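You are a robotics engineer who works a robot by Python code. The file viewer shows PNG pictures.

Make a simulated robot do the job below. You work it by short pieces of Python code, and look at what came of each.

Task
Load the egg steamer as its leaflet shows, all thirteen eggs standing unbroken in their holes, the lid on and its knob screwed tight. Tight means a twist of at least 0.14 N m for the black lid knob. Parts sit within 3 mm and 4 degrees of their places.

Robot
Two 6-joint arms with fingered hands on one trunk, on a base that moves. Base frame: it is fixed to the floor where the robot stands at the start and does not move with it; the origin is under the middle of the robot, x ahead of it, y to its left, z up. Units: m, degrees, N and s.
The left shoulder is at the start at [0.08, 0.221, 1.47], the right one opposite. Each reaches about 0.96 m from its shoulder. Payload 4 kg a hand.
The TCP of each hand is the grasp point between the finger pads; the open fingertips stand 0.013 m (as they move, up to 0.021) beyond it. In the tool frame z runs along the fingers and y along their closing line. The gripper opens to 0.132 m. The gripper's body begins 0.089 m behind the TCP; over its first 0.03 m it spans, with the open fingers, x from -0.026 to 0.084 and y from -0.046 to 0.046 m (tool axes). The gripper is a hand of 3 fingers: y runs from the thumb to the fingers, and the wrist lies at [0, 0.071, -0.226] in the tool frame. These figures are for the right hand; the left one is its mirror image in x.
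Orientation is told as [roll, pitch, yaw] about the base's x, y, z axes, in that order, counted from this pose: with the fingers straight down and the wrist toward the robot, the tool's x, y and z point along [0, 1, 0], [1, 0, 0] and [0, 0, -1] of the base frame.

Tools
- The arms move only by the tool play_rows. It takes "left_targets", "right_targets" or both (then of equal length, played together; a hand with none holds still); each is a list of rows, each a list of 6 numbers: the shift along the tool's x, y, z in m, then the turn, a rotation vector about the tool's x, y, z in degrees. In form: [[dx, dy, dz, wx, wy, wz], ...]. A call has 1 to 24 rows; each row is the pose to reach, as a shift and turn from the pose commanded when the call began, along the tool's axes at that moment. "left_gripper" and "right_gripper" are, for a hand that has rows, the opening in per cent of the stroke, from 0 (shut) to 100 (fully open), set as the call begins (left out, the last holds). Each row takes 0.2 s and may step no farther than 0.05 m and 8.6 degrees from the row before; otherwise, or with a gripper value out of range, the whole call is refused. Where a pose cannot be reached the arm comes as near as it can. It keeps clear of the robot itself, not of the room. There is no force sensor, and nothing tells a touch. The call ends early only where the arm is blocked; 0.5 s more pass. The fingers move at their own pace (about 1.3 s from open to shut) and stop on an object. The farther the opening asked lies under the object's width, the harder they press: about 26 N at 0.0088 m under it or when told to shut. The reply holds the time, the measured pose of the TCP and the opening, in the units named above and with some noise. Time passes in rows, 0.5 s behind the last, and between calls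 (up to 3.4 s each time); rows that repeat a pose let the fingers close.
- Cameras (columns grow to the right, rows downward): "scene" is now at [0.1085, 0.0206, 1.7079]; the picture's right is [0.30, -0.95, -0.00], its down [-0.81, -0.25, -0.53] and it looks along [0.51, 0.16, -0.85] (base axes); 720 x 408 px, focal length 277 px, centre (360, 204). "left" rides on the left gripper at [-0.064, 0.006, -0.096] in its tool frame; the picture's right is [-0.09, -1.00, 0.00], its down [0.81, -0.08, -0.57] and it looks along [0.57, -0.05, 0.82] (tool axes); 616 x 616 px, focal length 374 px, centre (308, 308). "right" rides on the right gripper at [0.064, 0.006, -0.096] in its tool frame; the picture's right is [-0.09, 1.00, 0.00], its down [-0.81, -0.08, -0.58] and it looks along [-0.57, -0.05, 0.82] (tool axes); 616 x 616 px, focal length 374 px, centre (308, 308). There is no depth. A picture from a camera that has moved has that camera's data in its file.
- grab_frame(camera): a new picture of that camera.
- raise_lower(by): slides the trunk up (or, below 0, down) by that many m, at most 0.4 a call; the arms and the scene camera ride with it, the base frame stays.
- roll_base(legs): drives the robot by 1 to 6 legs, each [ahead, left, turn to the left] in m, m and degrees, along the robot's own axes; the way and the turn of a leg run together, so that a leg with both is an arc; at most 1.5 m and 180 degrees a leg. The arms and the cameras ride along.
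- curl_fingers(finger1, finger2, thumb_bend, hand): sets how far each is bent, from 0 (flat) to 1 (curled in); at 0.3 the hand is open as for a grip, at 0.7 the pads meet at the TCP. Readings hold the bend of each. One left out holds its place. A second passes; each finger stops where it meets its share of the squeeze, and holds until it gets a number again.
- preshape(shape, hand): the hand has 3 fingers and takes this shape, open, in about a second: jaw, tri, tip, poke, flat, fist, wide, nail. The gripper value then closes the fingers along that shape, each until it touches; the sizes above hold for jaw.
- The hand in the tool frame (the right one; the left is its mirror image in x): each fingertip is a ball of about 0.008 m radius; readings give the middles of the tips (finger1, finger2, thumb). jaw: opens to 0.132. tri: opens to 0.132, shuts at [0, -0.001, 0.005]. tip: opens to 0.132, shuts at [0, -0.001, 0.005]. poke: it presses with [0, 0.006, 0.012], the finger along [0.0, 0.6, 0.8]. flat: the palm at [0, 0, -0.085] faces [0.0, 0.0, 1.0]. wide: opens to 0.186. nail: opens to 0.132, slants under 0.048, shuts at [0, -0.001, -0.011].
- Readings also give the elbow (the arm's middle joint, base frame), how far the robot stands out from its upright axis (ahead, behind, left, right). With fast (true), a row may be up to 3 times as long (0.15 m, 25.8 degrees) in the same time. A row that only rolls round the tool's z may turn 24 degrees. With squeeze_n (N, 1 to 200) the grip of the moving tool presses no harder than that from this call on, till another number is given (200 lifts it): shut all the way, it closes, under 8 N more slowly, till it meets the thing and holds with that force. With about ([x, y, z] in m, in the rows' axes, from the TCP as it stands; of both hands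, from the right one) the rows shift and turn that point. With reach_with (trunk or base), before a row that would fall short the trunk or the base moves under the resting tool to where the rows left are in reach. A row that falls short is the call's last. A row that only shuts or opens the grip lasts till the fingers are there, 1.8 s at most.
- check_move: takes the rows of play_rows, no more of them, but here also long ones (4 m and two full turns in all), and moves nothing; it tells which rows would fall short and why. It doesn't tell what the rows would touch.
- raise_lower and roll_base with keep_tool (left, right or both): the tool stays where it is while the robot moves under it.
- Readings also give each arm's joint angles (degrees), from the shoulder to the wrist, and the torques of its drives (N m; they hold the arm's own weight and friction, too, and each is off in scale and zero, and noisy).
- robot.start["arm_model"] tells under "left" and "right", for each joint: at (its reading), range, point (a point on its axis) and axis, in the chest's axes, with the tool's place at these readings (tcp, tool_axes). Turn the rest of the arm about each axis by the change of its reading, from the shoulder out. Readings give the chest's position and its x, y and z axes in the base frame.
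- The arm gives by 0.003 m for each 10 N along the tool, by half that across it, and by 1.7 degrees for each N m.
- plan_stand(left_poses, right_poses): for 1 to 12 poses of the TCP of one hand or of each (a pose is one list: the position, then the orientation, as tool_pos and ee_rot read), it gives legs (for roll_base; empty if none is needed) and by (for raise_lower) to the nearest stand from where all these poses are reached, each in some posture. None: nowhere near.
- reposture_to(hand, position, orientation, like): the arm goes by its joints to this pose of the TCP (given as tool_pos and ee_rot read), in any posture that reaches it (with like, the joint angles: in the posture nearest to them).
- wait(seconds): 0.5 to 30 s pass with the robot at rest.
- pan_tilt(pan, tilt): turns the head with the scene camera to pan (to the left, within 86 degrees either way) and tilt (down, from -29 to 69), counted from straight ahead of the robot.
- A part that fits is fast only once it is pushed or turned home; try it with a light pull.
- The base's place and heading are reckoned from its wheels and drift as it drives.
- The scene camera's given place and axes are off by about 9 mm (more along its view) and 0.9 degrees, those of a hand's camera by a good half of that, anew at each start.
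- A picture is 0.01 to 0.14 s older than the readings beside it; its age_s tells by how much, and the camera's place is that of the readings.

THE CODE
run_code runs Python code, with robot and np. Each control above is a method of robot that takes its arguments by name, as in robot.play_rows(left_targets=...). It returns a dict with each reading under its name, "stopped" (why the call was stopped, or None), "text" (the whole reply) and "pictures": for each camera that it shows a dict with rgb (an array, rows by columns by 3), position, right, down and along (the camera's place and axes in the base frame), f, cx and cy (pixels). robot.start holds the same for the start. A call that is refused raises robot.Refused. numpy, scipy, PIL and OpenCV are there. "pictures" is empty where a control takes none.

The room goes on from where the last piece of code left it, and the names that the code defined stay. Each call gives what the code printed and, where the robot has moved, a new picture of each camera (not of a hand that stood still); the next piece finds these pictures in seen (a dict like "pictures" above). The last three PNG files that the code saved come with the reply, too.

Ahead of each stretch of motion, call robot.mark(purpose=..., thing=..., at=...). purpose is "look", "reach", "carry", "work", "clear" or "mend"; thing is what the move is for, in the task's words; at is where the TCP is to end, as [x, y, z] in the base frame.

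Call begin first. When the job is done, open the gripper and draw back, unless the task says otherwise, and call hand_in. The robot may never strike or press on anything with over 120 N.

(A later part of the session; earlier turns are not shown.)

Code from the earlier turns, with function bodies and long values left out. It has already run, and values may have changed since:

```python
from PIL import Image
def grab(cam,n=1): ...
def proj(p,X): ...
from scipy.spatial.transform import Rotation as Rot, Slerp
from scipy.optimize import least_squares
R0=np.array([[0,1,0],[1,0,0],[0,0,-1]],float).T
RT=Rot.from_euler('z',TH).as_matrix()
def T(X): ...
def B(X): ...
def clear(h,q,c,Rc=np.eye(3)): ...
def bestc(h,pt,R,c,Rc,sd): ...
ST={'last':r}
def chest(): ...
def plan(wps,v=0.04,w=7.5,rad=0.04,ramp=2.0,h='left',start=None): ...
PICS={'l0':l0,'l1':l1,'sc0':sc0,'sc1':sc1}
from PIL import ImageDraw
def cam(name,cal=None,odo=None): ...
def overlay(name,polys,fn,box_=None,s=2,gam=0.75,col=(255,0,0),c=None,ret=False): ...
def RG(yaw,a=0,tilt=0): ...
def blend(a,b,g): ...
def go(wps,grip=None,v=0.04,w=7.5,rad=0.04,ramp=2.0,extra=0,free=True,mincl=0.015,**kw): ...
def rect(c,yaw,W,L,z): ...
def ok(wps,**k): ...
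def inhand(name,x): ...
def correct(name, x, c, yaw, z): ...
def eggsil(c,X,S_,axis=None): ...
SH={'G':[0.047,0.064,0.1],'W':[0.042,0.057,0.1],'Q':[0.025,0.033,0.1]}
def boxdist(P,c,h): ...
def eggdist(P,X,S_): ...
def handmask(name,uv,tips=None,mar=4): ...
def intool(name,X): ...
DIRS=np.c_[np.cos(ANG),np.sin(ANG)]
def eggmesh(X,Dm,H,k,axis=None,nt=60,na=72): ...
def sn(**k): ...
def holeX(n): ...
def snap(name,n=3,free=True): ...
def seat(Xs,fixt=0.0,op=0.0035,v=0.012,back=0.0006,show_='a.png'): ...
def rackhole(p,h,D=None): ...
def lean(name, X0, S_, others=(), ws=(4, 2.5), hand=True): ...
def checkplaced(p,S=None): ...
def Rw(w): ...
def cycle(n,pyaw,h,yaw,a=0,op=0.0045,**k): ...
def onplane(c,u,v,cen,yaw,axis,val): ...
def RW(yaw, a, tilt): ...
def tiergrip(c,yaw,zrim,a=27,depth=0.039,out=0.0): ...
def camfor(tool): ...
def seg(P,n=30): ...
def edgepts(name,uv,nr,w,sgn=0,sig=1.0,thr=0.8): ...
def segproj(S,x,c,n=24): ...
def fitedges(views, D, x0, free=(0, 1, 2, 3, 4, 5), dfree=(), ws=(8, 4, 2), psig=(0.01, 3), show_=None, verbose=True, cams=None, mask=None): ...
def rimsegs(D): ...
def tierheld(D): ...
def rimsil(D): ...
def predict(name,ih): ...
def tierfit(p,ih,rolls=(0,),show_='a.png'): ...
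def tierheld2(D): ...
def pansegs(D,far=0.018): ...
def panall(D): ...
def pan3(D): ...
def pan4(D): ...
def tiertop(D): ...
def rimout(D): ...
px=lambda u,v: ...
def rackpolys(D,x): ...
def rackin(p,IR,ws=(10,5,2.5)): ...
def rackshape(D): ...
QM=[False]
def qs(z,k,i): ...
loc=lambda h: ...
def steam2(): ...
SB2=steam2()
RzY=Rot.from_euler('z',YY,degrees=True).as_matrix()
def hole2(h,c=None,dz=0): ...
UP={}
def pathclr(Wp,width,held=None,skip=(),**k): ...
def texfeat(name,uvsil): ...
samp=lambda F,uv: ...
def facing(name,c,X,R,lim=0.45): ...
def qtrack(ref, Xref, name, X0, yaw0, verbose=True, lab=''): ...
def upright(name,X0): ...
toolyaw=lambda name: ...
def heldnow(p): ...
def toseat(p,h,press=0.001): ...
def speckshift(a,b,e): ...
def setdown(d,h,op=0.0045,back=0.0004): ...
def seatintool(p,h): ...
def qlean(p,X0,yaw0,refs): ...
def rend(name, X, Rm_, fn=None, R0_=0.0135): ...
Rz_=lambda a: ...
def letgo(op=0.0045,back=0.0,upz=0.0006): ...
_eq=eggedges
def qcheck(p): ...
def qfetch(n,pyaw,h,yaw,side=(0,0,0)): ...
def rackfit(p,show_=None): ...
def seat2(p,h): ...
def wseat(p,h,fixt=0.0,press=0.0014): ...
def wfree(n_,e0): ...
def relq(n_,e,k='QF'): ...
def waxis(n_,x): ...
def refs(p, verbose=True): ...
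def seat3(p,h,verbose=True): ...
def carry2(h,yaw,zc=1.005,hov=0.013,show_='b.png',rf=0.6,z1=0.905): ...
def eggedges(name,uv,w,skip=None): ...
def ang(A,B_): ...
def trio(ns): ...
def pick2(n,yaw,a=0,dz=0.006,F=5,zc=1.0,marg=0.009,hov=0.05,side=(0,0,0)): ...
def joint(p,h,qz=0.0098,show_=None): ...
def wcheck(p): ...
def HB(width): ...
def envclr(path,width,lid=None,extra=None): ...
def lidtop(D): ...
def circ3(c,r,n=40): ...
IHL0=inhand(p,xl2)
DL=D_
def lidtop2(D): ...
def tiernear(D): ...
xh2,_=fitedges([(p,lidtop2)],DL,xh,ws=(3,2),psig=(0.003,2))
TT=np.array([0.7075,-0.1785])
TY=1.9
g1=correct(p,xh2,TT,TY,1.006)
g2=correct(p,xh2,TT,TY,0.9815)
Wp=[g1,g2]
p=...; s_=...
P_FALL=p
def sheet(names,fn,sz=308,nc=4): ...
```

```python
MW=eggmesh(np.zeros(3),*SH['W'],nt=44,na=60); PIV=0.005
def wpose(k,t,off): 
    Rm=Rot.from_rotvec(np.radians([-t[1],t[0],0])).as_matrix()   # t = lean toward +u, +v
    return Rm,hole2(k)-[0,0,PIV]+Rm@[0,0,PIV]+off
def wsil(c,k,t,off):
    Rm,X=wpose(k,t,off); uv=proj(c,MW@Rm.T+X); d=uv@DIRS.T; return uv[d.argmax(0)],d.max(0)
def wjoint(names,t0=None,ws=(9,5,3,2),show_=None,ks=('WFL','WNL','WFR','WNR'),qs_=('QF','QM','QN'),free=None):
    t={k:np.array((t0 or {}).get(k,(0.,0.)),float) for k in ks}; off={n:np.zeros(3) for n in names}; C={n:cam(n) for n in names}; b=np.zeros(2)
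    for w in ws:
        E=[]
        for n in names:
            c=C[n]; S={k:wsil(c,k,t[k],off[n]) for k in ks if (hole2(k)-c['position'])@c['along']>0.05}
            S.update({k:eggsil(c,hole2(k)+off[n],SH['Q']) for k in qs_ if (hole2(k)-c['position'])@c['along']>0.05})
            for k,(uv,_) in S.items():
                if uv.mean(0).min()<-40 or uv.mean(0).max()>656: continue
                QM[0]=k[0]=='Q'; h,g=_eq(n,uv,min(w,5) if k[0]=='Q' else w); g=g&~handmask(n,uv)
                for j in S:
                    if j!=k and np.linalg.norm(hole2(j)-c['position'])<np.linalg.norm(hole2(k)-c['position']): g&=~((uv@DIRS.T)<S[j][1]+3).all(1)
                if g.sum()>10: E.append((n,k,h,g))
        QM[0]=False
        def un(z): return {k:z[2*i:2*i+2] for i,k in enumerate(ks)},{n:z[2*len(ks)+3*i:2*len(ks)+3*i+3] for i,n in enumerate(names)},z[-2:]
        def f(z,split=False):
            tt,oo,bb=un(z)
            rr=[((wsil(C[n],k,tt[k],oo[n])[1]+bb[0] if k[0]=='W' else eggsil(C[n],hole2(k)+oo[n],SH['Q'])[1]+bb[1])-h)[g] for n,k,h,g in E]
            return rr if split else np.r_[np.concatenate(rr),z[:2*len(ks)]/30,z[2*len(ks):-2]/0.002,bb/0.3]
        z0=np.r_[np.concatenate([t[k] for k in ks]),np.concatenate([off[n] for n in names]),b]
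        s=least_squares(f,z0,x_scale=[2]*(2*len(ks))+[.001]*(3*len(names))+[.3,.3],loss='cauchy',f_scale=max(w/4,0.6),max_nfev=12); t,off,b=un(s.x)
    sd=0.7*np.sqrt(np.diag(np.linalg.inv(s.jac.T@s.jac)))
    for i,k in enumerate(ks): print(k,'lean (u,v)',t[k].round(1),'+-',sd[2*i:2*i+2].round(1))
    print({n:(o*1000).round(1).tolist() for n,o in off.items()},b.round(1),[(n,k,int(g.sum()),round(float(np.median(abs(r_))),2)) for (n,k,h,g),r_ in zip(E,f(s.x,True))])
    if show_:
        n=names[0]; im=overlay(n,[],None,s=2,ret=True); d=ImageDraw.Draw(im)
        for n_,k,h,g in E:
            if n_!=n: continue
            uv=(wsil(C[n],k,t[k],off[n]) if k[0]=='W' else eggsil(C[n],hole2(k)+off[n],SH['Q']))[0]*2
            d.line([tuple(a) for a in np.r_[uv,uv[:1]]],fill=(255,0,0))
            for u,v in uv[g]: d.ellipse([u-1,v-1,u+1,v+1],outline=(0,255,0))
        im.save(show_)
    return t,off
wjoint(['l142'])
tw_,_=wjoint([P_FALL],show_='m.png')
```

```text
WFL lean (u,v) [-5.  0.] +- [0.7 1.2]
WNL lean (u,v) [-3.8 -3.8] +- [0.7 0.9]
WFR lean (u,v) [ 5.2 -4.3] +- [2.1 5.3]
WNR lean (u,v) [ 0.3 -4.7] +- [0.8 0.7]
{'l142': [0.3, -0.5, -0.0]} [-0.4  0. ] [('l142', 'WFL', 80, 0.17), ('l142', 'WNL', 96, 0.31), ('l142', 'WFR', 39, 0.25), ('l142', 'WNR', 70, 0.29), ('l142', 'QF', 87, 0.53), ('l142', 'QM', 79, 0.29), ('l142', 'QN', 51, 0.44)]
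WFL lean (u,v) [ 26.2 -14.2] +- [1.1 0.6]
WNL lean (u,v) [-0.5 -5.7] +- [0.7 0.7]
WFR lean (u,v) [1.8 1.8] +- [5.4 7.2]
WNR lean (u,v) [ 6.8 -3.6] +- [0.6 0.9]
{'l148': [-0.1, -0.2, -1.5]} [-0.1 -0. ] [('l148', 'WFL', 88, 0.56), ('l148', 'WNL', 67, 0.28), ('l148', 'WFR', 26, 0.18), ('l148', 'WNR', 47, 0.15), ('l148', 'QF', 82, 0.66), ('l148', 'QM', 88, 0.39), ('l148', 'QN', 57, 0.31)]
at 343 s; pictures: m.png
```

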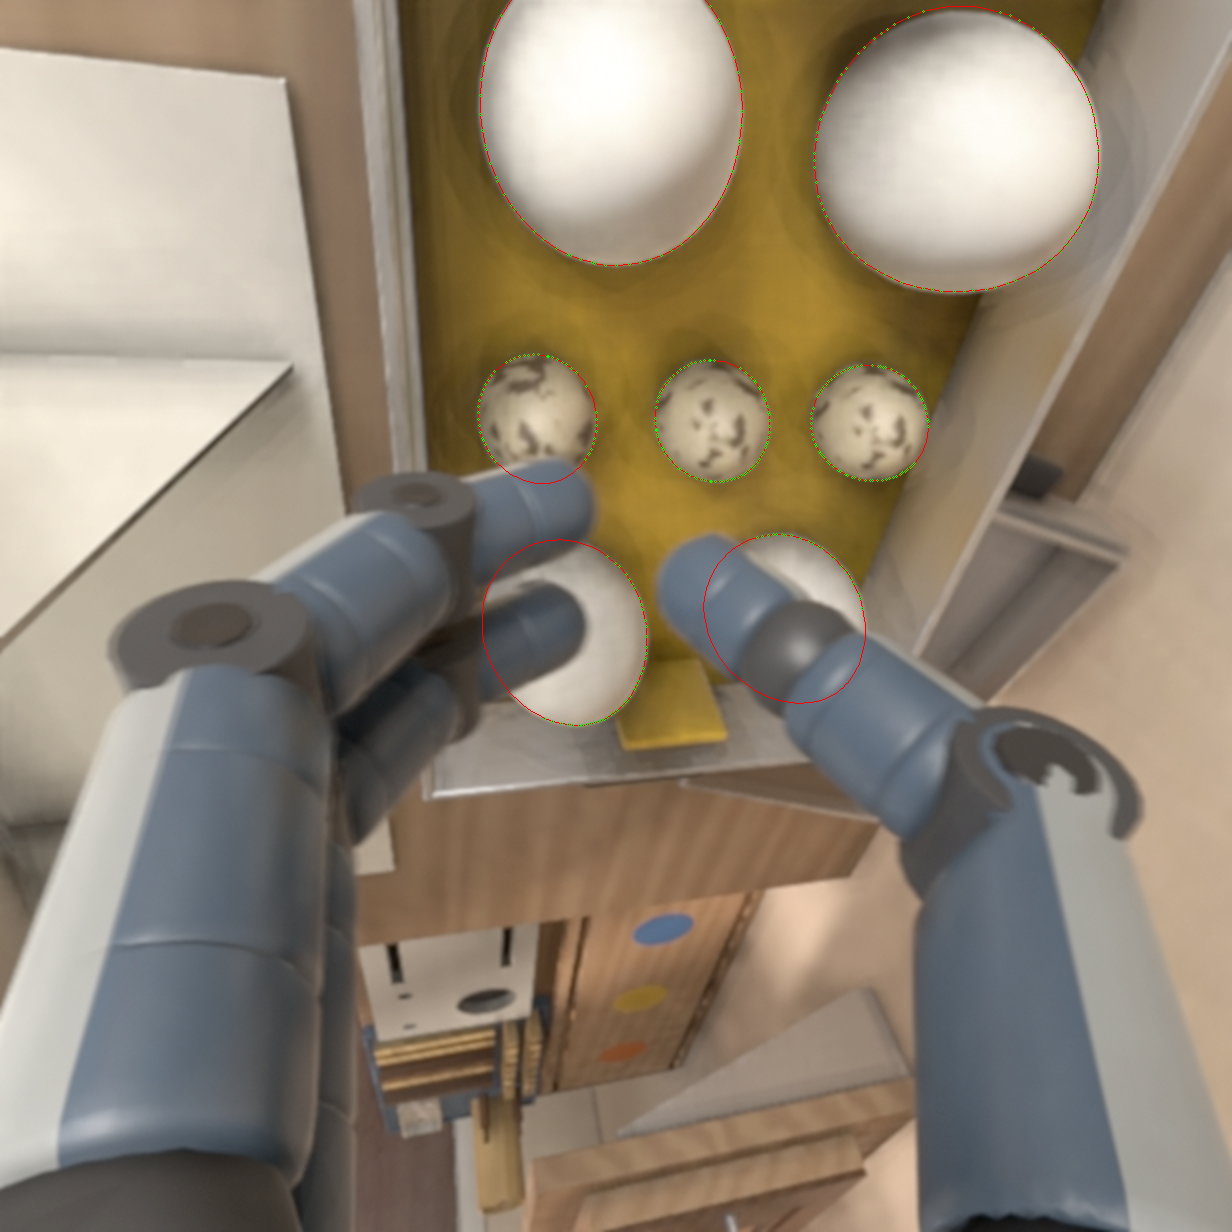

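```python
g=(B([0.712,-0.085,1.005]),RG(182,0,10))
robot.mark(purpose='mend',thing='white egg',at=list(map(float,g[0])))
Wp=[(B([0.695,-0.15,1.005]),RG(182,6,7)),g]
envclr(plan(Wp,v=0.01,start=ST['cmd']),0.1)
if ok(Wp,v=0.03):
    r=go(Wp,grip=85,v=0.025,ramp=2,squeeze_n=5,extra=1)
    p=sn(); print(p); wcheck(p); V1=p
```

```text
clear mm {'steamer': (26.9, 0), 'eggs': (26.0, 2), 'wall': (193.0, 12), 'shelf': (160.4, 12), 'table': (158.6, 0), 'leaflet': (43.3, 0)}
rows 8 err 0.0 leaflet clear 0.04 jump 5 qend [  -5.   19.    0.  109.  -11.  -88. -151.] min [ -23.   17.    0.  106.  -32.  -88. -151.] max [  -5.   19.    0.  109.  -11.  -82. -139.]
t 345.3 TCP(table) [ 0.7113 -0.0837  1.006 ] rpy(table) [  10.     0.1 -177.8] w 0.1117 q [-5.3, 17.9, 0.0, 110.1, -11.5, -88.1, -150.9] chest z 1.3937
  meas-cmd mm [-0.7  1.3  1. ] deg [ 0.  -0.1  0.2] tips [[-0.0125, 0.064, 0.0054], [0.012, 0.0643, 0.0059], [0.0005, -0.0651, 0.0036]] tq [-0.31, 14.11, -0.36, 5.98, 0.05, 0.37, -0.06]
l149
    WFR lean -4.3 +- 0.8 about [ 0.18 -0.98] view 56.0 n 92 off [ 1.2 -5.7 -2.2]
    WNR lean -2.5 +- 0.7 about [-0.09 -1.  ] view 56.0 n 94 off [ 0.6 -3.3 -1. ]
    WFL lean -7.5 +- 1.3 about [ 0.32 -0.95] view 37.0 n 80 off [ 0.7 -3.  -2.5]
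    WNL lean -2.3 +- 0.7 about [-0.21 -0.98] view 37.0 n 94 off [-0.3 -1.8  0.2]
at 345 s; pictures: scene, left
```

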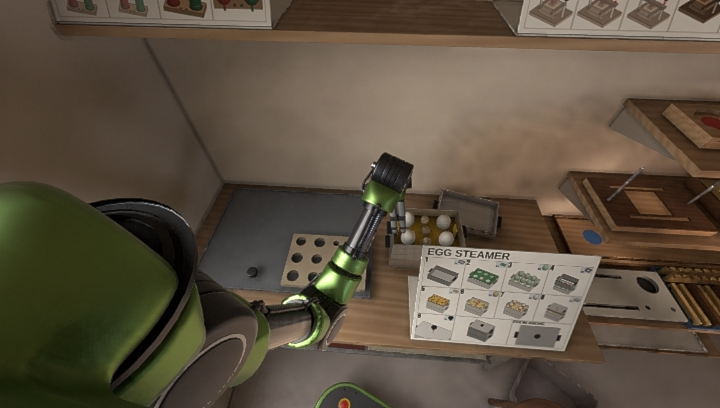

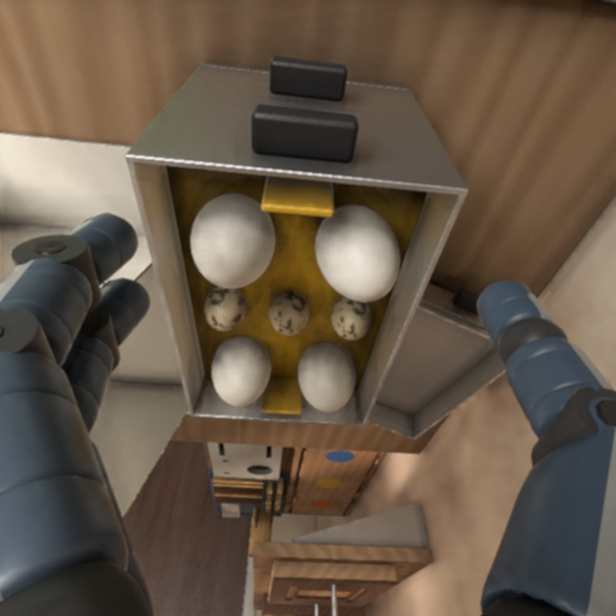

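```python
def wtilt(k,names,t0=(0,0),ws=(8,4,2.5,2),TL={},verbose=True,ret=False):
    C={n:cam(n) for n in names}; t=np.array(t0,float); off={n:np.zeros(3) for n in names}; b=0.
    for w in ws:
        E=[]
        for n in names:
            c=C[n]; uv,_=wsil(c,k,t,off[n]); QM[0]=False; h,g=_eq(n,uv,w); g=g&~handmask(n,uv)
            for j in UP:
                if j!=k and np.linalg.norm(hole2(j)-c['position'])<np.linalg.norm(hole2(k)-c['position']) and (hole2(j)-c['position'])@c['along']>0.04:
                    sj=wsil(c,j,TL.get(j,(0,0)),off[n])[1] if j[0]=='W' else eggsil(c,hole2(j)+off[n],SH['Q'])[1]
                    g&=~((uv@DIRS.T)<sj+3).all(1)
            E.append((n,h,g))
        def f(z,split=False):
            rr=[(wsil(C[n],k,z[:2],z[3+3*i:6+3*i])[1]+z[2]-h)[g] for i,(n,h,g) in enumerate(E)]
            return rr if split else np.r_[np.concatenate(rr),z[:2]/40,z[2]/0.5,z[3:]/0.003]
        s=least_squares(f,np.r_[t,b,np.concatenate([off[n] for n in names])],x_scale=[2,2,.3]+[.001]*(3*len(names)),loss='cauchy',f_scale=max(w/4,0.5),max_nfev=14)
        t=s.x[:2]; b=s.x[2]; off={n:s.x[3+3*i:6+3*i] for i,n in enumerate(names)}
    sd=0.5*np.sqrt(np.diag(np.linalg.inv(s.jac.T@s.jac)))[:2]
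    if verbose: print(k,'lean toward (u,v)',t.round(1),'+-',sd.round(1),'bias',round(b,1),[(n,int(g.sum()),round(float(np.median(abs(r_))),2) if len(r_) else 0,(off[n]*1000).round(1).tolist()) for (n,h,g),r_ in zip(E,f(s.x,True))])
    return (t,off,E) if ret else t
def wdraw(n,res,fn,box_=(170,170,430,430),s=5):
    im=overlay(n,[],None,box_=box_,s=s,ret=True); d=ImageDraw.Draw(im)
    for k,(t,off,E) in res.items():
        if n not in off: continue
        uv=(wsil(cam(n),k,t,off[n])[0]-box_[:2])*s; d.line([tuple(a) for a in np.r_[uv,uv[:1]]],fill=(255,0,0))
    im.save(fn)
res={}
for k in ('WNL','WNR','WFL','WFR'):
    wtilt(k,[V1]); res[k]=wtilt(k,[V1,P_FALL],ret=True)
wtilt('WFL',[V1,P_FALL],t0=(10,-20)); wtilt('WFL',[P_FALL],t0=(10,-20))
wdraw(V1,res,'m.png')
for k in ('WNL','WNR','WFL','WFR'): wtilt(k,['l142'])
```

```text
WNL lean toward (u,v) [ 1.3 -4.4] +- [0.6 0.8] bias -0.2 [('l149', 94, 0.07, [-0.6, -1.9, -0.6])]
WNL lean toward (u,v) [ 1.9 -3.8] +- [0.5 0.7] bias -0.2 [('l149', 94, 0.17, [-0.6, -1.8, -0.4]), ('l148', 67, 0.18, [-0.3, -0.5, -1.9])]
WNR lean toward (u,v) [3.  2.9] +- [0.9 1.7] bias -0.1 [('l149', 90, 0.2, [0.5, -2.0, 0.3])]
WNR lean toward (u,v) [3.1 1.7] +- [0.7 1.3] bias -0.2 [('l149', 93, 0.18, [0.5, -1.2, 0.7]), ('l148', 48, 0.1, [0.3, -0.3, -0.4])]
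WFL lean toward (u,v) [ 22.8 -17.3] +- [1.2 1.9] bias -0.4 [('l149', 94, 0.29, [-0.3, -1.8, -0.4])]
WFL lean toward (u,v) [ 21.3 -11.3] +- [0.7 0.4] bias -0.6 [('l149', 94, 0.38, [-0.7, -0.9, 1.5]), ('l148', 96, 0.31, [-0.4, -0.6, -0.3])]
WFR lean toward (u,v) [3.4 3.3] +- [0.9 1.5] bias -0.3 [('l149', 92, 0.16, [0.3, -2.5, 0.2])]
WFR lean toward (u,v) [3.4 3. ] +- [0.9 1.5] bias -0.5 [('l149', 91, 0.14, [0.1, -1.4, 0.9]), ('l148', 27, 0.21, [-0.2, 0.0, -1.5])]
WFL lean toward (u,v) [ 21.4 -11.3] +- [0.7 0.4] bias -0.6 [('l149', 94, 0.4, [-0.7, -0.9, 1.4]), ('l148', 96, 0.31, [-0.4, -0.6, -0.4])]
WFL lean toward (u,v) [ 23.5 -10.8] +- [1.  0.5] bias -0.0 [('l148', 96, 0.33, [0.4, -0.8, -1.7])]
WNL lean toward (u,v) [ 0.9 -0.5] +- [1.  0.9] bias -0.1 [('l142', 96, 0.08, [-0.6, -0.9, -0.5])]
WNR lean toward (u,v) [-1.6 -3.8] +- [0.7 1.1] bias -0.2 [('l142', 72, 0.1, [0.4, -1.1, -0.7])]
WFL lean toward (u,v) [ 0.7 -2.3] +- [1.8 2. ] bias -0.1 [('l142', 84, 0.07, [-0.1, -0.4, -0.9])]
WFR lean toward (u,v) [  5.6 -17.8] +- [2.2 6.5] bias -0.1 [('l142', 38, 0.12, [0.5, -1.0, -0.1])]
at 345 s; pictures: m.png
```

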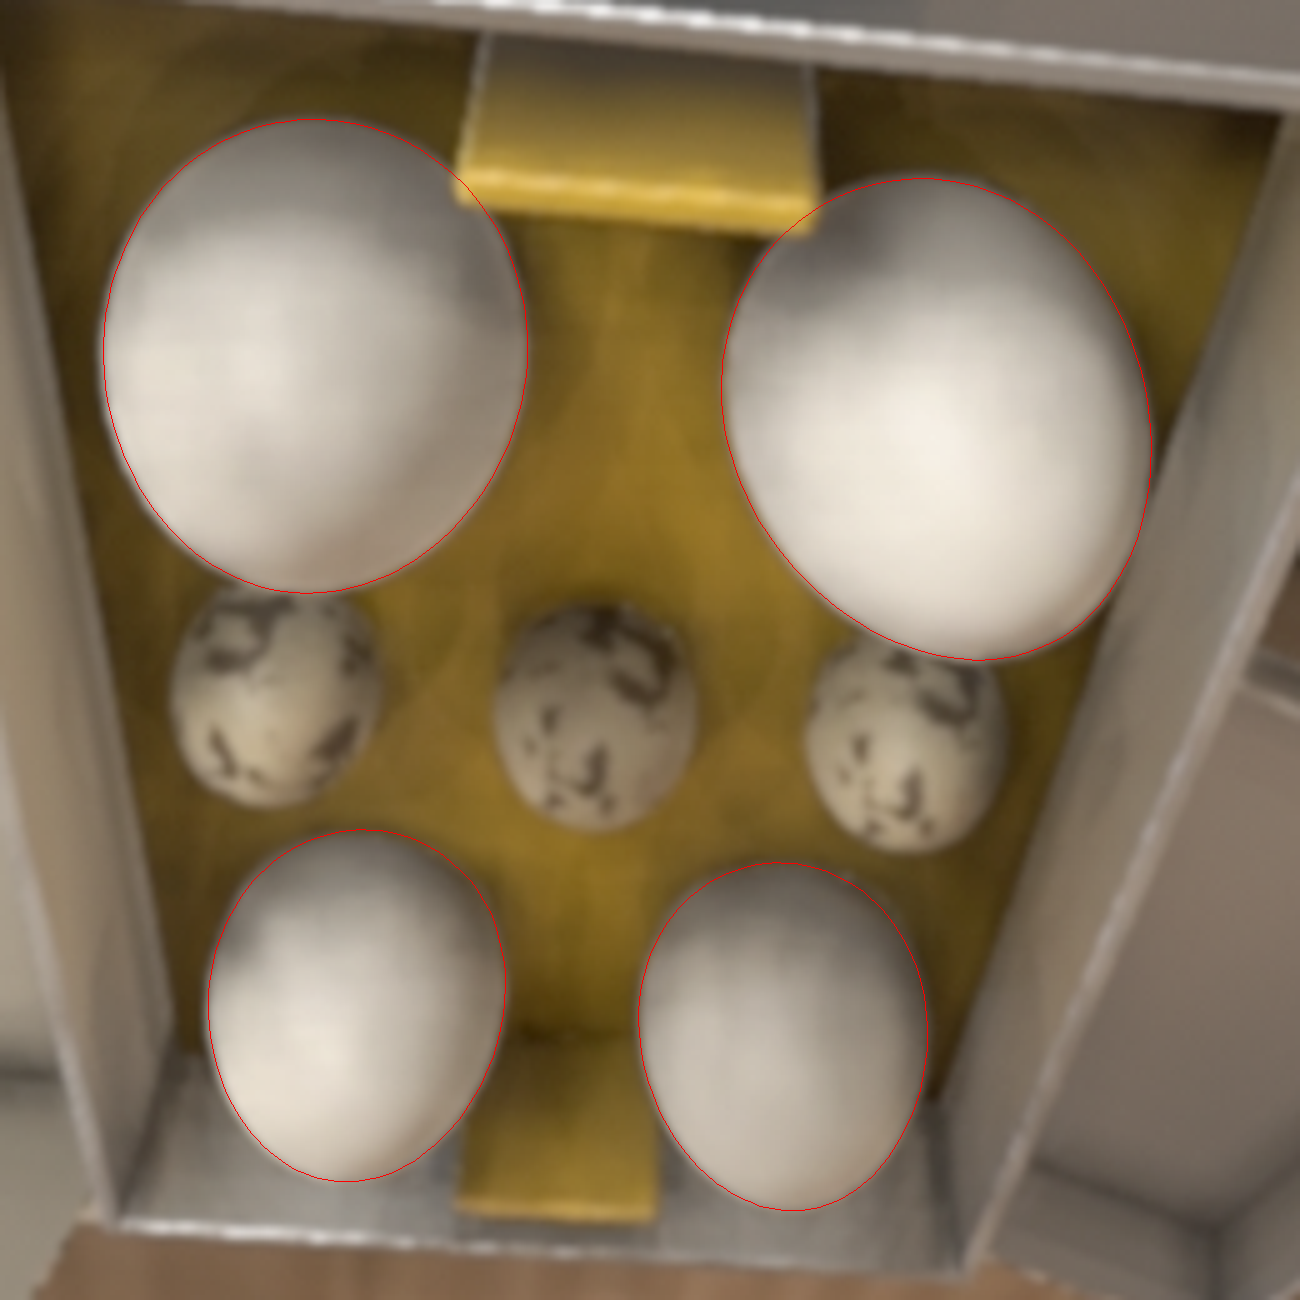

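```python
def wgrip(k,t,yaw,a,off=np.zeros(3),dz=0.0):
    Rm,X=wpose(k,t,off); R=RT@Rm@RT.T@RG(yaw,a,0); e=np.array([0,0.0015,0.0115+dz])
    return B(X)-R@e,R
def gclr(g,width,skip):
    Hh=HB(width); P=T(Hh[:,:3]@g[1].T+g[0]); Pl=(P-np.r_[TT,0])@RzY
    d={'steamer':min((boxdist(Pl,c_,h_)-Hh[:,3]).min() for c_,h_ in SB2)}
    for k_,X_ in UP.items():
        if k_!=skip: d[k_]=(eggdist(P,X_,SH[k_[0]])-Hh[:,3]).min()
    k_=min(d,key=d.get); return round(d[k_]*1000,1),k_
tW=np.array([21.5,-11.5])
for yaw in range(-150,-70,8):
    for a in (-10,0,10):
        g=wgrip('WFL',tW,yaw,a); g0=wgrip('WFL',(0,0),yaw,a)
        q1,e=bestc('left',T(g[0]),g[1],*chest(),[[0,20,0,100,0,-80,-80]]); q2,e2=bestc('left',T(g0[0]),g0[1],*chest(),[q1])
        print(yaw,a,gclr(g,0.047,'WFL'),gclr(g0,0.045,'WFL'),q1.round(0),round(e,1),q2.round(0),round(e2,1))
```

```text
-150 -10 (np.float64(-10.6), 'steamer') (np.float64(-8.5), 'steamer') [  -9.   52.    0.   38.  -25.  -98. -126.] 0.0 [ -10.   31.    0.   80.  -26.  -94. -124.] 0.0
-150 0 (np.float64(-10.0), 'steamer') (np.float64(-4.1), 'steamer') [ -12.   46.    0.   50.  -33.  -99. -128.] 0.0 [ -13.   27.    0.   84.  -36.  -92. -122.] 0.0
-150 10 (np.float64(-9.6), 'steamer') (np.float64(-4.9), 'WNL') [ -16.   41.    0.   58.  -42.  -97. -128.] 0.0 [ -17.   24.    0.   86.  -46.  -88. -119.] 0.0
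-142 -10 (np.float64(-10.7), 'steamer') (np.float64(-6.5), 'steamer') [  -9.   53.    0.   35.  -27. -100. -119.] 0.0 [ -10.   31.    0.   79.  -28.  -98. -117.] 0.0
-142 0 (np.float64(-10.6), 'steamer') (np.float64(-1.8), 'steamer') [ -13.   48.    0.   45.  -36. -101. -120.] 0.0 [ -14.   29.    0.   82.  -38.  -96. -115.] 0.0
-142 10 (np.float64(-7.9), 'steamer') (np.float64(-0.2), 'WNL') [ -16.   44.    0.   51.  -45. -100. -121.] 0.0 [ -18.   27.    0.   82.  -49.  -93. -112.] 0.0
-134 -10 (np.float64(-10.6), 'steamer') (np.float64(-3.0), 'steamer') [  -9.   55.    0.   32.  -29. -103. -112.] 0.0 [ -10.   32.    0.   78.  -30. -101. -110.] 0.0
-134 0 (np.float64(-8.2), 'steamer') (np.float64(1.3), 'steamer') [ -13.   51.    0.   39.  -38. -103. -112.] 0.0 [ -14.   30.    0.   79.  -40. -100. -109.] 0.0
-134 10 (np.float64(-4.9), 'steamer') (np.float64(4.6), 'steamer') [ -16.   48.    0.   43.  -47. -103. -113.] 0.0 [ -18.   29.    0.   78.  -51.  -98. -106.] 0.0
-126 -10 (np.float64(-7.5), 'steamer') (np.float64(0.9), 'steamer') [  -9.   57.    0.   29.  -30. -105. -104.] 0.0 [ -10.   32.    0.   77.  -31. -105. -103.] 0.0
-126 0 (np.float64(-4.3), 'steamer') (np.float64(4.9), 'steamer') [ -13.   55.    0.   32.  -39. -105. -104.] 0.0 [ -14.   32.    0.   76.  -41. -104. -102.] 0.0
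-126 10 (np.float64(-1.3), 'steamer') (np.float64(6.4), 'QM') [ -16.   53.    0.   33.  -48. -105. -104.] 0.0 [ -18.   32.    0.   74.  -52. -103. -100.] 0.0
-118 -10 (np.float64(-2.5), 'steamer') (np.float64(-0.8), 'steamer') [  -9.   59.    0.   24.  -30. -106.  -96.] 0.0 [ -10.   33.    0.   76.  -32. -108.  -97.] 0.0
-118 0 (np.float64(0.3), 'steamer') (np.float64(4.6), 'steamer') [ -13.   61.    0.   18.  -38. -105.  -94.] 0.0 [ -14.   33.    0.   74.  -42. -108.  -95.] 0.0
-118 10 (np.float64(0.1), 'QF') (np.float64(8.2), 'QF') [ -16.   63.    0.   12.  -47. -103.  -90.] 0.7 [ -18.   34.    0.   70.  -52. -108.  -93.] 0.0
-110 -10 (np.float64(0.6), 'steamer') (np.float64(-3.0), 'steamer') [  -9.   63.    0.   14.  -29. -106.  -86.] 0.0 [ -10.   34.    0.   75.  -32. -112.  -89.] 0.0
-110 0 (np.float64(-2.2), 'QF') (np.float64(2.6), 'steamer') [ -13.   64.    0.   12.  -38. -106.  -85.] 1.7 [ -14.   35.    0.   71.  -42. -112.  -89.] 0.0
-110 10 (np.float64(-6.2), 'QF') (np.float64(4.5), 'QF') [ -16.   63.    0.   12.  -46. -107.  -84.] 3.6 [ -18.   37.    0.   65.  -51. -112.  -87.] 0.0
-102 -10 (np.float64(0.1), 'steamer') (np.float64(-4.4), 'steamer') [  -9.   64.    0.   12.  -29. -108.  -79.] 0.7 [ -10.   34.    0.   74.  -31. -115.  -82.] 0.3
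-102 0 (np.float64(-4.7), 'QF') (np.float64(1.1), 'steamer') [ -13.   64.    0.   12.  -37. -110.  -78.] 3.5 [ -13.   36.    0.   68.  -41. -115.  -82.] 1.6
-102 10 (np.float64(-10.9), 'QF') (np.float64(1.7), 'QF') [ -16.   63.    0.   12.  -45. -111.  -78.] 6.5 [ -17.   39.    0.   61.  -50. -115.  -81.] 2.5
-94 -10 (np.float64(0.3), 'steamer') (np.float64(-5.3), 'steamer') [  -9.   64.    0.   12.  -28. -112.  -71.] 1.4 [  -9.   33.    0.   74.  -30. -115.  -76.] 4.7
-94 0 (np.float64(-4.3), 'QF') (np.float64(0.3), 'steamer') [ -12.   64.    0.   12.  -35. -113.  -71.] 5.2 [ -13.   37.    0.   66.  -40. -115.  -76.] 6.8
-94 10 (np.float64(-11.4), 'QF') (np.float64(0.7), 'QF') [ -15.   63.    0.   12.  -43. -114.  -72.] 9.2 [ -16.   42.    0.   54.  -48. -115.  -74.] 8.0
-86 -10 (np.float64(1.1), 'steamer') (np.float64(-5.5), 'steamer') [  -9.   64.    0.   12.  -26. -115.  -64.] 2.0 [  -9.   33.    0.   74.  -28. -115.  -69.] 9.0
-86 0 (np.float64(-1.2), 'QF') (np.float64(0.2), 'steamer') [ -12.   65.    0.    9.  -33. -115.  -63.] 6.9 [ -13.   69.    0.    2.  -31. -107.  -51.] 12.9
-86 10 (np.float64(-7.6), 'QF') (np.float64(2.1), 'QF') [ -15.   66.    0.    7.  -40. -115.  -63.] 11.9 [ -15.   68.    0.    2.  -37. -110.  -49.] 7.1
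-78 -10 (np.float64(-1.6), 'steamer') (np.float64(-4.9), 'steamer') [  -9.   67.    0.    7.  -23. -115.  -54.] 2.7 [  -9.   69.    0.    2.  -22. -106.  -48.] 17.7
-78 0 (np.float64(-3.5), 'steamer') (np.float64(0.7), 'steamer') [ -11.   68.    0.    4.  -29. -115.  -54.] 8.7 [ -12.   69.    0.    2.  -28. -110.  -45.] 11.6
-78 10 (np.float64(-8.4), 'QF') (np.float64(2.1), 'steamer') [ -14.   68.    0.    2.  -36. -115.  -55.] 14.8 [ -14.   68.    0.    2.  -33. -113.  -43.] 5.1
at 345 s; pictures: none, as the robot has not moved
```

```python
def Rlean(t): return Rot.from_rotvec(np.radians([-t[1],t[0],0])).as_matrix()
def wgrip2(k,t,f,yaw,a,off=np.zeros(3),dz=0.0):
    Rm,X=wpose(k,t,off); R=RT@Rlean(np.array(t)*f)@RT.T@RG(yaw,a,0)
    C_=X+Rm@[0,0,0.0062+dz]                       # point on the egg's axis between the fingertips
    return B(C_)-R@np.array([0,0.0015,0.005]),R
def turnabout(g,Rt,piv):
    Rb=RT@Rt@RT.T; return B(piv)+Rb@(g[0]-B(piv)),Rb@g[1]
PV=hole2('WFL')-[0,0,PIV]
for f in (0.3,0.45,0.6):
  for yaw in (-130,-124,-118,-112):
    for a in (0,5,10):
        g=wgrip2('WFL',tW,f,yaw,a); g0=turnabout(g,Rlean(tW).T,PV)
        q1,e=bestc('left',T(g[0]),g[1],*chest(),[[0,20,0,100,0,-80,-80]]); q2,e2=bestc('left',T(g0[0]),g0[1],*chest(),[q1])
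        c1,c2=gclr(g,0.048,'WFL'),gclr(g0,0.046,'WFL')
        if min(c1[0],c2[0])>1.5: print(f,yaw,a,c1,c2,q1.round(0),round(e,1),q2.round(0),round(e2,1),round(clear('left',q2,*chest()),3))
```

```text
0.3 -124 10 (np.float64(2.0), 'steamer') (np.float64(5.4), 'steamer') [ -17.   38.    0.   63.  -51. -106. -101.] 0.0 [-19.  22.   0.  87. -54. -97. -88.] 0.0 0.01
0.3 -118 0 (np.float64(3.1), 'steamer') (np.float64(2.4), 'steamer') [ -14.   39.    0.   63.  -42. -110.  -97.] 0.0 [-15.  22.   0.  90. -43. -99. -87.] 0.0 0.034
0.3 -118 5 (np.float64(4.1), 'QF') (np.float64(4.2), 'steamer') [ -15.   40.    0.   61.  -46. -109.  -96.] 0.0 [ -17.   23.    0.   88.  -48. -100.  -85.] 0.0 0.022
0.3 -118 10 (np.float64(2.7), 'QF') (np.float64(5.8), 'steamer') [ -17.   40.    0.   59.  -51. -109.  -96.] 0.0 [ -19.   24.    0.   85.  -53. -101.  -84.] 0.0 0.011
0.45 -118 0 (np.float64(2.4), 'steamer') (np.float64(2.8), 'steamer') [ -13.   42.    0.   57.  -41. -110.  -98.] 0.0 [ -15.   25.    0.   87.  -42. -102.  -89.] 0.0 0.035
0.45 -118 5 (np.float64(3.5), 'QF') (np.float64(4.6), 'steamer') [ -15.   43.    0.   55.  -46. -110.  -97.] 0.0 [ -17.   25.    0.   85.  -48. -102.  -88.] 0.0 0.022
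0.45 -118 10 (np.float64(2.2), 'QF') (np.float64(6.2), 'steamer') [ -17.   43.    0.   53.  -51. -109.  -96.] 0.0 [ -19.   26.    0.   83.  -53. -103.  -86.] 0.0 0.012
0.6 -118 0 (np.float64(1.8), 'steamer') (np.float64(3.2), 'steamer') [ -13.   46.    0.   51.  -41. -110.  -98.] 0.0 [ -15.   27.    0.   84.  -42. -104.  -91.] 0.0 0.035
0.6 -118 5 (np.float64(2.8), 'QF') (np.float64(5.0), 'steamer') [ -15.   46.    0.   49.  -46. -110.  -98.] 0.0 [ -17.   27.    0.   82.  -48. -104.  -90.] 0.0 0.023
0.6 -118 10 (np.float64(1.7), 'QF') (np.float64(6.6), 'steamer') [ -17.   46.    0.   47.  -50. -109.  -97.] 0.0 [ -19.   28.    0.   79.  -53. -104.  -88.] 0.0 0.012
at 345 s; pictures: none, as the robot has not moved
```

```python
gW=wgrip2('WFL',tW,0.45,-119,2.5); print(T(gW[0]))
hov=(gW[0]+[0,0,0.058],gW[1])
robot.mark(purpose='mend',thing='white egg',at=list(map(float,gW[0])))
Wp=[hov]; envclr(plan(Wp,v=0.01,w=2,start=ST['cmd']),0.11)
if ok(Wp):
    r=go(Wp,v=0.03,ramp=2,extra=0)
    p=sn(); V2=p; print(p); wcheck(p)
    TL={'WFL':tW}
    res={}
    for k in ('WFL','WFR','WNR'):
        try: res[k]=wtilt(k,[V1,V2]+([P_FALL] if k=='WFL' else []),t0=TL.get(k,(0,0)),TL=TL,ret=True)
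        except Exception as e: print(k,e)
    wdraw(p,res,'m.png',box_=(100,100,520,520),s=3)
```

```text
[ 0.7436 -0.1197  0.9391]
  clear mm {'steamer': (38.4, 33), 'eggs': (21.4, 33), 'wall': (169.0, 33), 'shelf': (157.8, 9), 'table': (174.4, 33), 'leaflet': (89.8, 2)}
rows 11 err 1.6 leaflet clear 0.058 jump 7 qend [ -14.   44.    0.   65.  -46. -115. -106.] min [ -14.   19.    0.   65.  -46. -115. -149.] max [  -6.   44.    0.  108.  -13.  -89. -106.]
Traceback (most recent call last):
  File "code177", line 6, in <module>
    r=go(Wp,v=0.03,ramp=2,extra=0)
  File "code28", line 9, in go
    assert e<1.0 and cl>mincl, 'path not accepted'
           ^^^^^^^^^^^^^^^^^^
AssertionError: path not accepted
at 345 s; pictures: scene
```

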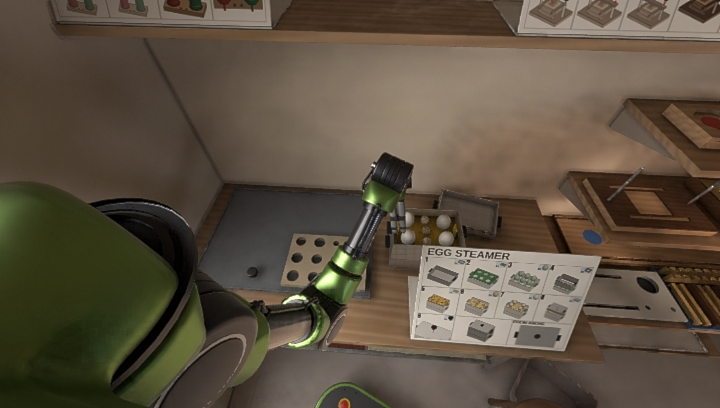

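```python
hov=(gW[0]+[0,0,0.05]+B([-0.003,0,0]),wgrip2('WFL',tW,0.1,-122,2.5)[1])
Wp=[(hov[0]+[0,0,0.012],blend(ST['cmd'],hov,0.85)[1]),hov]; envclr(plan(Wp,v=0.01,w=2,start=ST['cmd']),0.11)
if ok(Wp):
    r=go(Wp,v=0.03,ramp=2,extra=0)
    p=sn(); V2=p; print(p); wcheck(p)
    TL={'WFL':tW}
    res={}
    for k in ('WFL','WFR','WNR'):
        try: res[k]=wtilt(k,[V1,V2]+([P_FALL] if k=='WFL' else []),t0=TL.get(k,(0,0)),TL=TL,ret=True)
        except Exception as e: print(k,e)
    wdraw(p,res,'m.png',box_=(100,100,520,520),s=3)
```

```text
clear mm {'steamer': (32.0, 30), 'eggs': (15.0, 30), 'wall': (179.7, 16), 'shelf': (158.8, 10), 'table': (168.0, 30), 'leaflet': (89.7, 2)}
rows 10 err 0.0 leaflet clear 0.051 jump 6 qend [ -15.   37.    0.   76.  -46. -112. -105.] min [ -15.   19.    0.   76.  -46. -112. -149.] max [  -6.   37.    0.  108.  -13.  -89. -105.]
t 347.8 TCP(table) [ 0.7402 -0.1199  0.9887] rpy(table) [  -2.5    2.4 -122.1] w 0.1117 q [-15.0, 35.8, 0.0, 77.7, -46.2, -112.0, -104.6] chest z 1.3938
  meas-cmd mm [-0.4 -0.2 -0.4] deg [0.09 0.02 0.01] tips [[-0.0125, 0.064, 0.0054], [0.012, 0.0643, 0.0059], [0.0005, -0.0651, 0.0036]] tq [-1.07, 18.91, -0.4, 5.56, -0.52, -0.05, -0.02]
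l150
    WFL lean -2.0 +- 2.9 about [ 0.94 -0.33] view 21.0 n 63 off [ 0.3 -1.9 -5.4]
    WNL lean -3.4 +- 1.1 about [-0.25 -0.97] view 8.0 n 83 off [-1.3 -1.9 -1.8]
WFL lean toward (u,v) [ 21.2 -11.3] +- [0.5 0.3] bias -0.6 [('l149', 94, 0.36, [-0.7, -0.9, 1.4]), ('l150', 96, 0.23, [-1.0, -1.5, 0.1]), ('l148', 96, 0.26, [-0.3, -0.6, -0.4])]
WFR lean toward (u,v) [3.6 3.4] +- [0.9 1.4] bias -0.3 [('l149', 92, 0.16, [0.3, -2.5, 0.2]), ('l150', 16, 0.25, [-1.9, -0.2, -0.1])]
WNR lean toward (u,v) [2.7 2.8] +- [0.8 1.6] bias -0.2 [('l149', 93, 0.21, [0.6, -1.3, 0.7]), ('l150', 25, 0.12, [-0.5, -0.7, -0.2])]
at 348 s; pictures: scene, left, m.png
```

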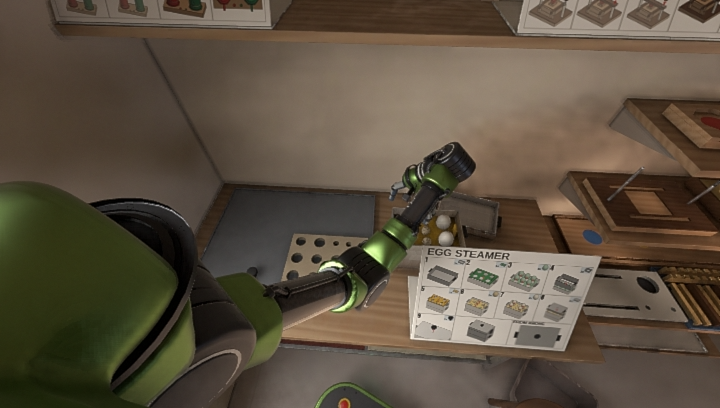

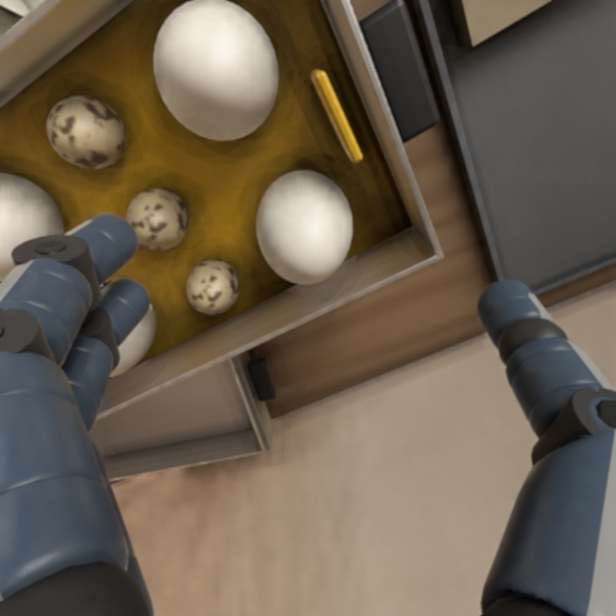

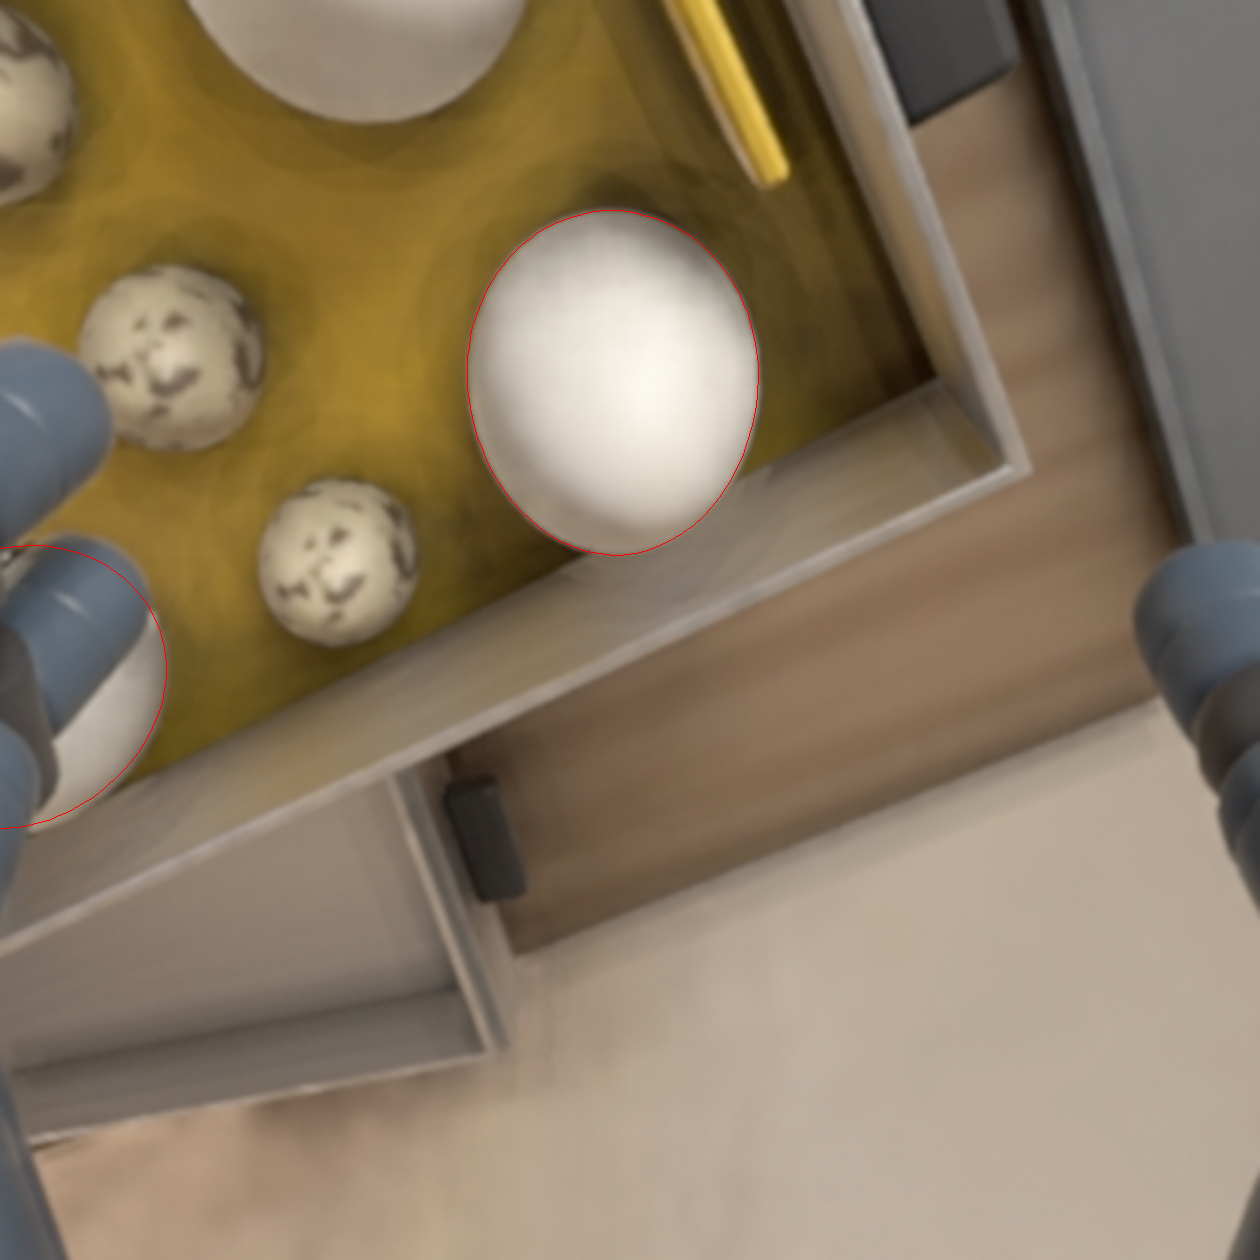

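```python
tW=np.array([21.2,-11.3]); oW=np.array([-0.0008,-0.0012,0.0])
gW=wgrip2('WFL',tW,0.45,-119,2.5,off=oW)
mid=(gW[0]+[0,0,0.022]+B([-0.001,0,0]),blend(hov,gW,0.8)[1])
Wp=[mid,gW]
print([gclr(g_,0.048,'WFL') for g_ in plan(Wp,v=0.005,start=ST['cmd'])])
print([round(1000*(eggdist((T(HB(0.048)[:,:3]@g_[1].T+g_[0])-wpose('WFL',tW,oW)[1])@Rlean(tW),np.zeros(3),SH['W'])-HB(0.048)[:,3]).min(),1) for g_ in plan(Wp,v=0.005,start=ST['cmd'])])
if ok(Wp,v=0.009):
    r=go(Wp,grip=0.048/0.132*100,v=0.009,rad=0.01,ramp=2.5)
    p=sn(); V3=p; print(p); t,off,E=wtilt('WFL',[V3],t0=tW,TL=TL,ret=True); wtilt('WFL',[V1,V2,V3,P_FALL],t0=tW,TL=TL)
    Rm,X=wpose('WFL',t,off[V3]); print('grip point in tool',(intool(p,X+Rm@[0,0,0.0062])*1000).round(1))
```

```text
[(np.float64(36.8), 'WNL'), (np.float64(33.7), 'steamer'), (np.float64(29.1), 'steamer'), (np.float64(24.7), 'steamer'), (np.float64(20.4), 'steamer'), (np.float64(16.3), 'steamer'), (np.float64(12.6), 'steamer'), (np.float64(9.4), 'steamer'), (np.float64(7.1), 'steamer'), (np.float64(5.2), 'steamer'), (np.float64(3.8), 'steamer'), (np.float64(3.4), 'steamer')]
[np.float64(28.8), np.float64(25.7), np.float64(21.9), np.float64(18.2), np.float64(14.9), np.float64(12.0), np.float64(9.5), np.float64(7.4), np.float64(5.7), np.float64(4.5), np.float64(3.3), np.float64(3.0)]
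rows 9 err 0.0 leaflet clear 0.037 jump 4 qend [ -15.   42.    0.   58.  -44. -110.  -99.] min [ -15.   37.    0.   58.  -46. -112. -104.] max [ -15.   42.    0.   76.  -44. -110.  -99.]
t 349.9 TCP(table) [ 0.7432 -0.1203  0.9393] rpy(table) [ -10.6    2.2 -119.5] w 0.0468 q [-14.4, 40.7, 0.0, 60.1, -43.8, -110.5, -99.4] chest z 1.3938
  meas-cmd mm [0.4 0.6 0.2] deg [-0.18 -0.15 -0.06] tips [[-0.0123, 0.0322, 0.0048], [0.0126, 0.0319, 0.0057], [-0.0001, -0.0325, 0.0047]] tq [-0.31, 20.31, -0.59, 5.94, -0.32, -0.1, 0.0]
l151
WFL lean toward (u,v) [ 21.5 -10.5] +- [0.6 0.4] bias -0.0 [('l151', 90, 0.19, [-0.6, -1.0, -0.6])]
WFL lean toward (u,v) [ 21.3 -11. ] +- [0.4 0.3] bias -0.5 [('l149', 95, 0.39, [-0.6, -1.1, 1.3]), ('l150', 96, 0.15, [-1.0, -1.5, 0.1]), ('l151', 91, 0.24, [-0.9, -0.9, 0.2]), ('l148', 96, 0.29, [-0.2, -0.7, -0.5])]
grip point in tool [0.3 1.8 6.2]
at 350 s; pictures: scene, left
```

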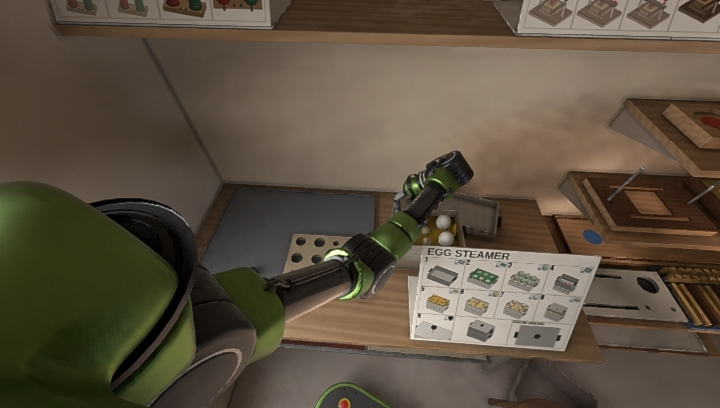

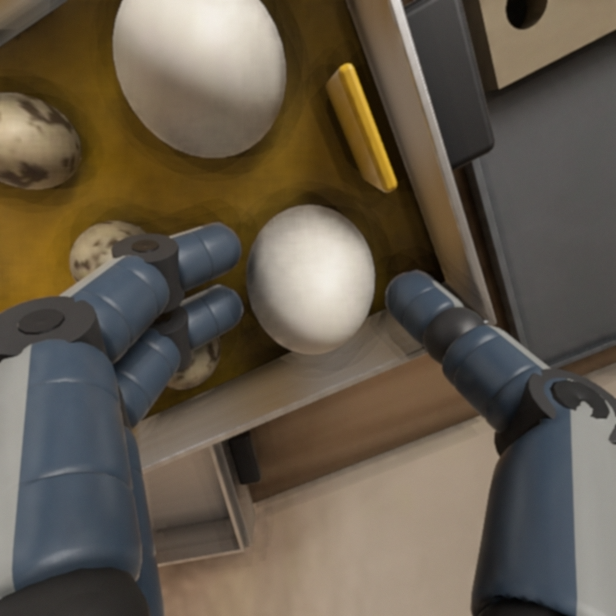

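```python
c=ST['cmd']; r=go([c],grip=0,extra=2,free=False,squeeze_n=5,ramp=1)
p=sn(free=False); t,off,E=wtilt('WFL',[p],t0=tW,TL=TL,ret=True); Pg=p; tg=t; og=off[p]
assert abs(r['left_width']-0.037)<0.005
tt=0.5*(t+np.array([21.3,-11.0])); PV=hole2('WFL')-[0,0,PIV]+np.array([-0.0006,-0.001,0]); c=ST['cmd']
Wp=[]
for s in np.linspace(0,1,7)[1:]:
    g=turnabout(c,Rlean(tt*s).T,PV); Wp.append((g[0]+[0,0,0.002*min(1,3*s)],g[1]))
print([gclr(g_,0.04,'WFL') for g_ in Wp])
if ok(Wp,v=0.004,w=4,rad=0.002):
    r=go(Wp,v=0.004,w=4,rad=0.002,free=False)
    p=sn(free=False); t,off,E=wtilt('WFL',[p],t0=(0,0),ret=True); print(p)
    trio([V3,Pg,p])
```

```text
rows 4 err 0.0 leaflet clear 0.037 jump 2 qend [ -15.   42.    0.   58.  -44. -110.  -99.] min [ -15.   42.    0.   58.  -44. -110.  -99.] max [ -15.   42.    0.   58.  -44. -110.  -99.]
t 351.4 TCP(table) [ 0.7431 -0.1203  0.939 ] rpy(table) [ -10.5    2.2 -119.5] w 0.0334 q [-14.4, 40.6, 0.0, 60.3, -43.8, -110.4, -99.4] chest z 1.3938
  meas-cmd mm [ 0.2  0.4 -0.1] deg [-0.18 -0.2  -0.05] tips [[-0.0114, 0.0265, 0.0061], [0.012, 0.0254, 0.0057], [0.0005, -0.0246, 0.0043]] tq [-0.61, 19.6, -0.38, 5.69, -0.38, -0.35, -0.15]
WFL lean toward (u,v) [ 20.9 -11. ] +- [0.9 0.6] bias -0.0 [('l152', 67, 0.13, [-0.6, -0.9, -0.4])]
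[(np.float64(6.6), 'steamer'), (np.float64(8.3), 'steamer'), (np.float64(9.4), 'steamer'), (np.float64(9.5), 'steamer'), (np.float64(8.9), 'steamer'), (np.float64(8.2), 'steamer')]
rows 8 err 0.0 leaflet clear 0.027 jump 6 qend [ -16.   25.    0.   87.  -46. -102.  -90.] min [ -16.   25.    0.   60.  -46. -110.  -99.] max [ -15.   41.    0.   87.  -44. -102.  -90.]
t 353.4 TCP(table) [ 0.7368 -0.1173  0.9422] rpy(table) [  13.     3.  -118.7] w 0.0333 q [-16.2, 24.3, 0.0, 87.6, -45.8, -102.2, -90.1] chest z 1.3938
  meas-cmd mm [-0.2  0.4  0.1] deg [ 0.14 -0.04 -0.31] tips [[-0.0114, 0.0265, 0.0061], [0.012, 0.0254, 0.0057], [0.0005, -0.0246, 0.0043]] tq [-0.95, 15.74, -0.51, 6.61, -0.6, 0.27, 0.06]
WFL lean toward (u,v) [39.6 -7.8] +- [7.2 2.4] bias -0.1 [('l153', 68, 0.43, [4.1, -1.3, -7.0])]
l153
at 353 s; pictures: scene, left, a.png
```

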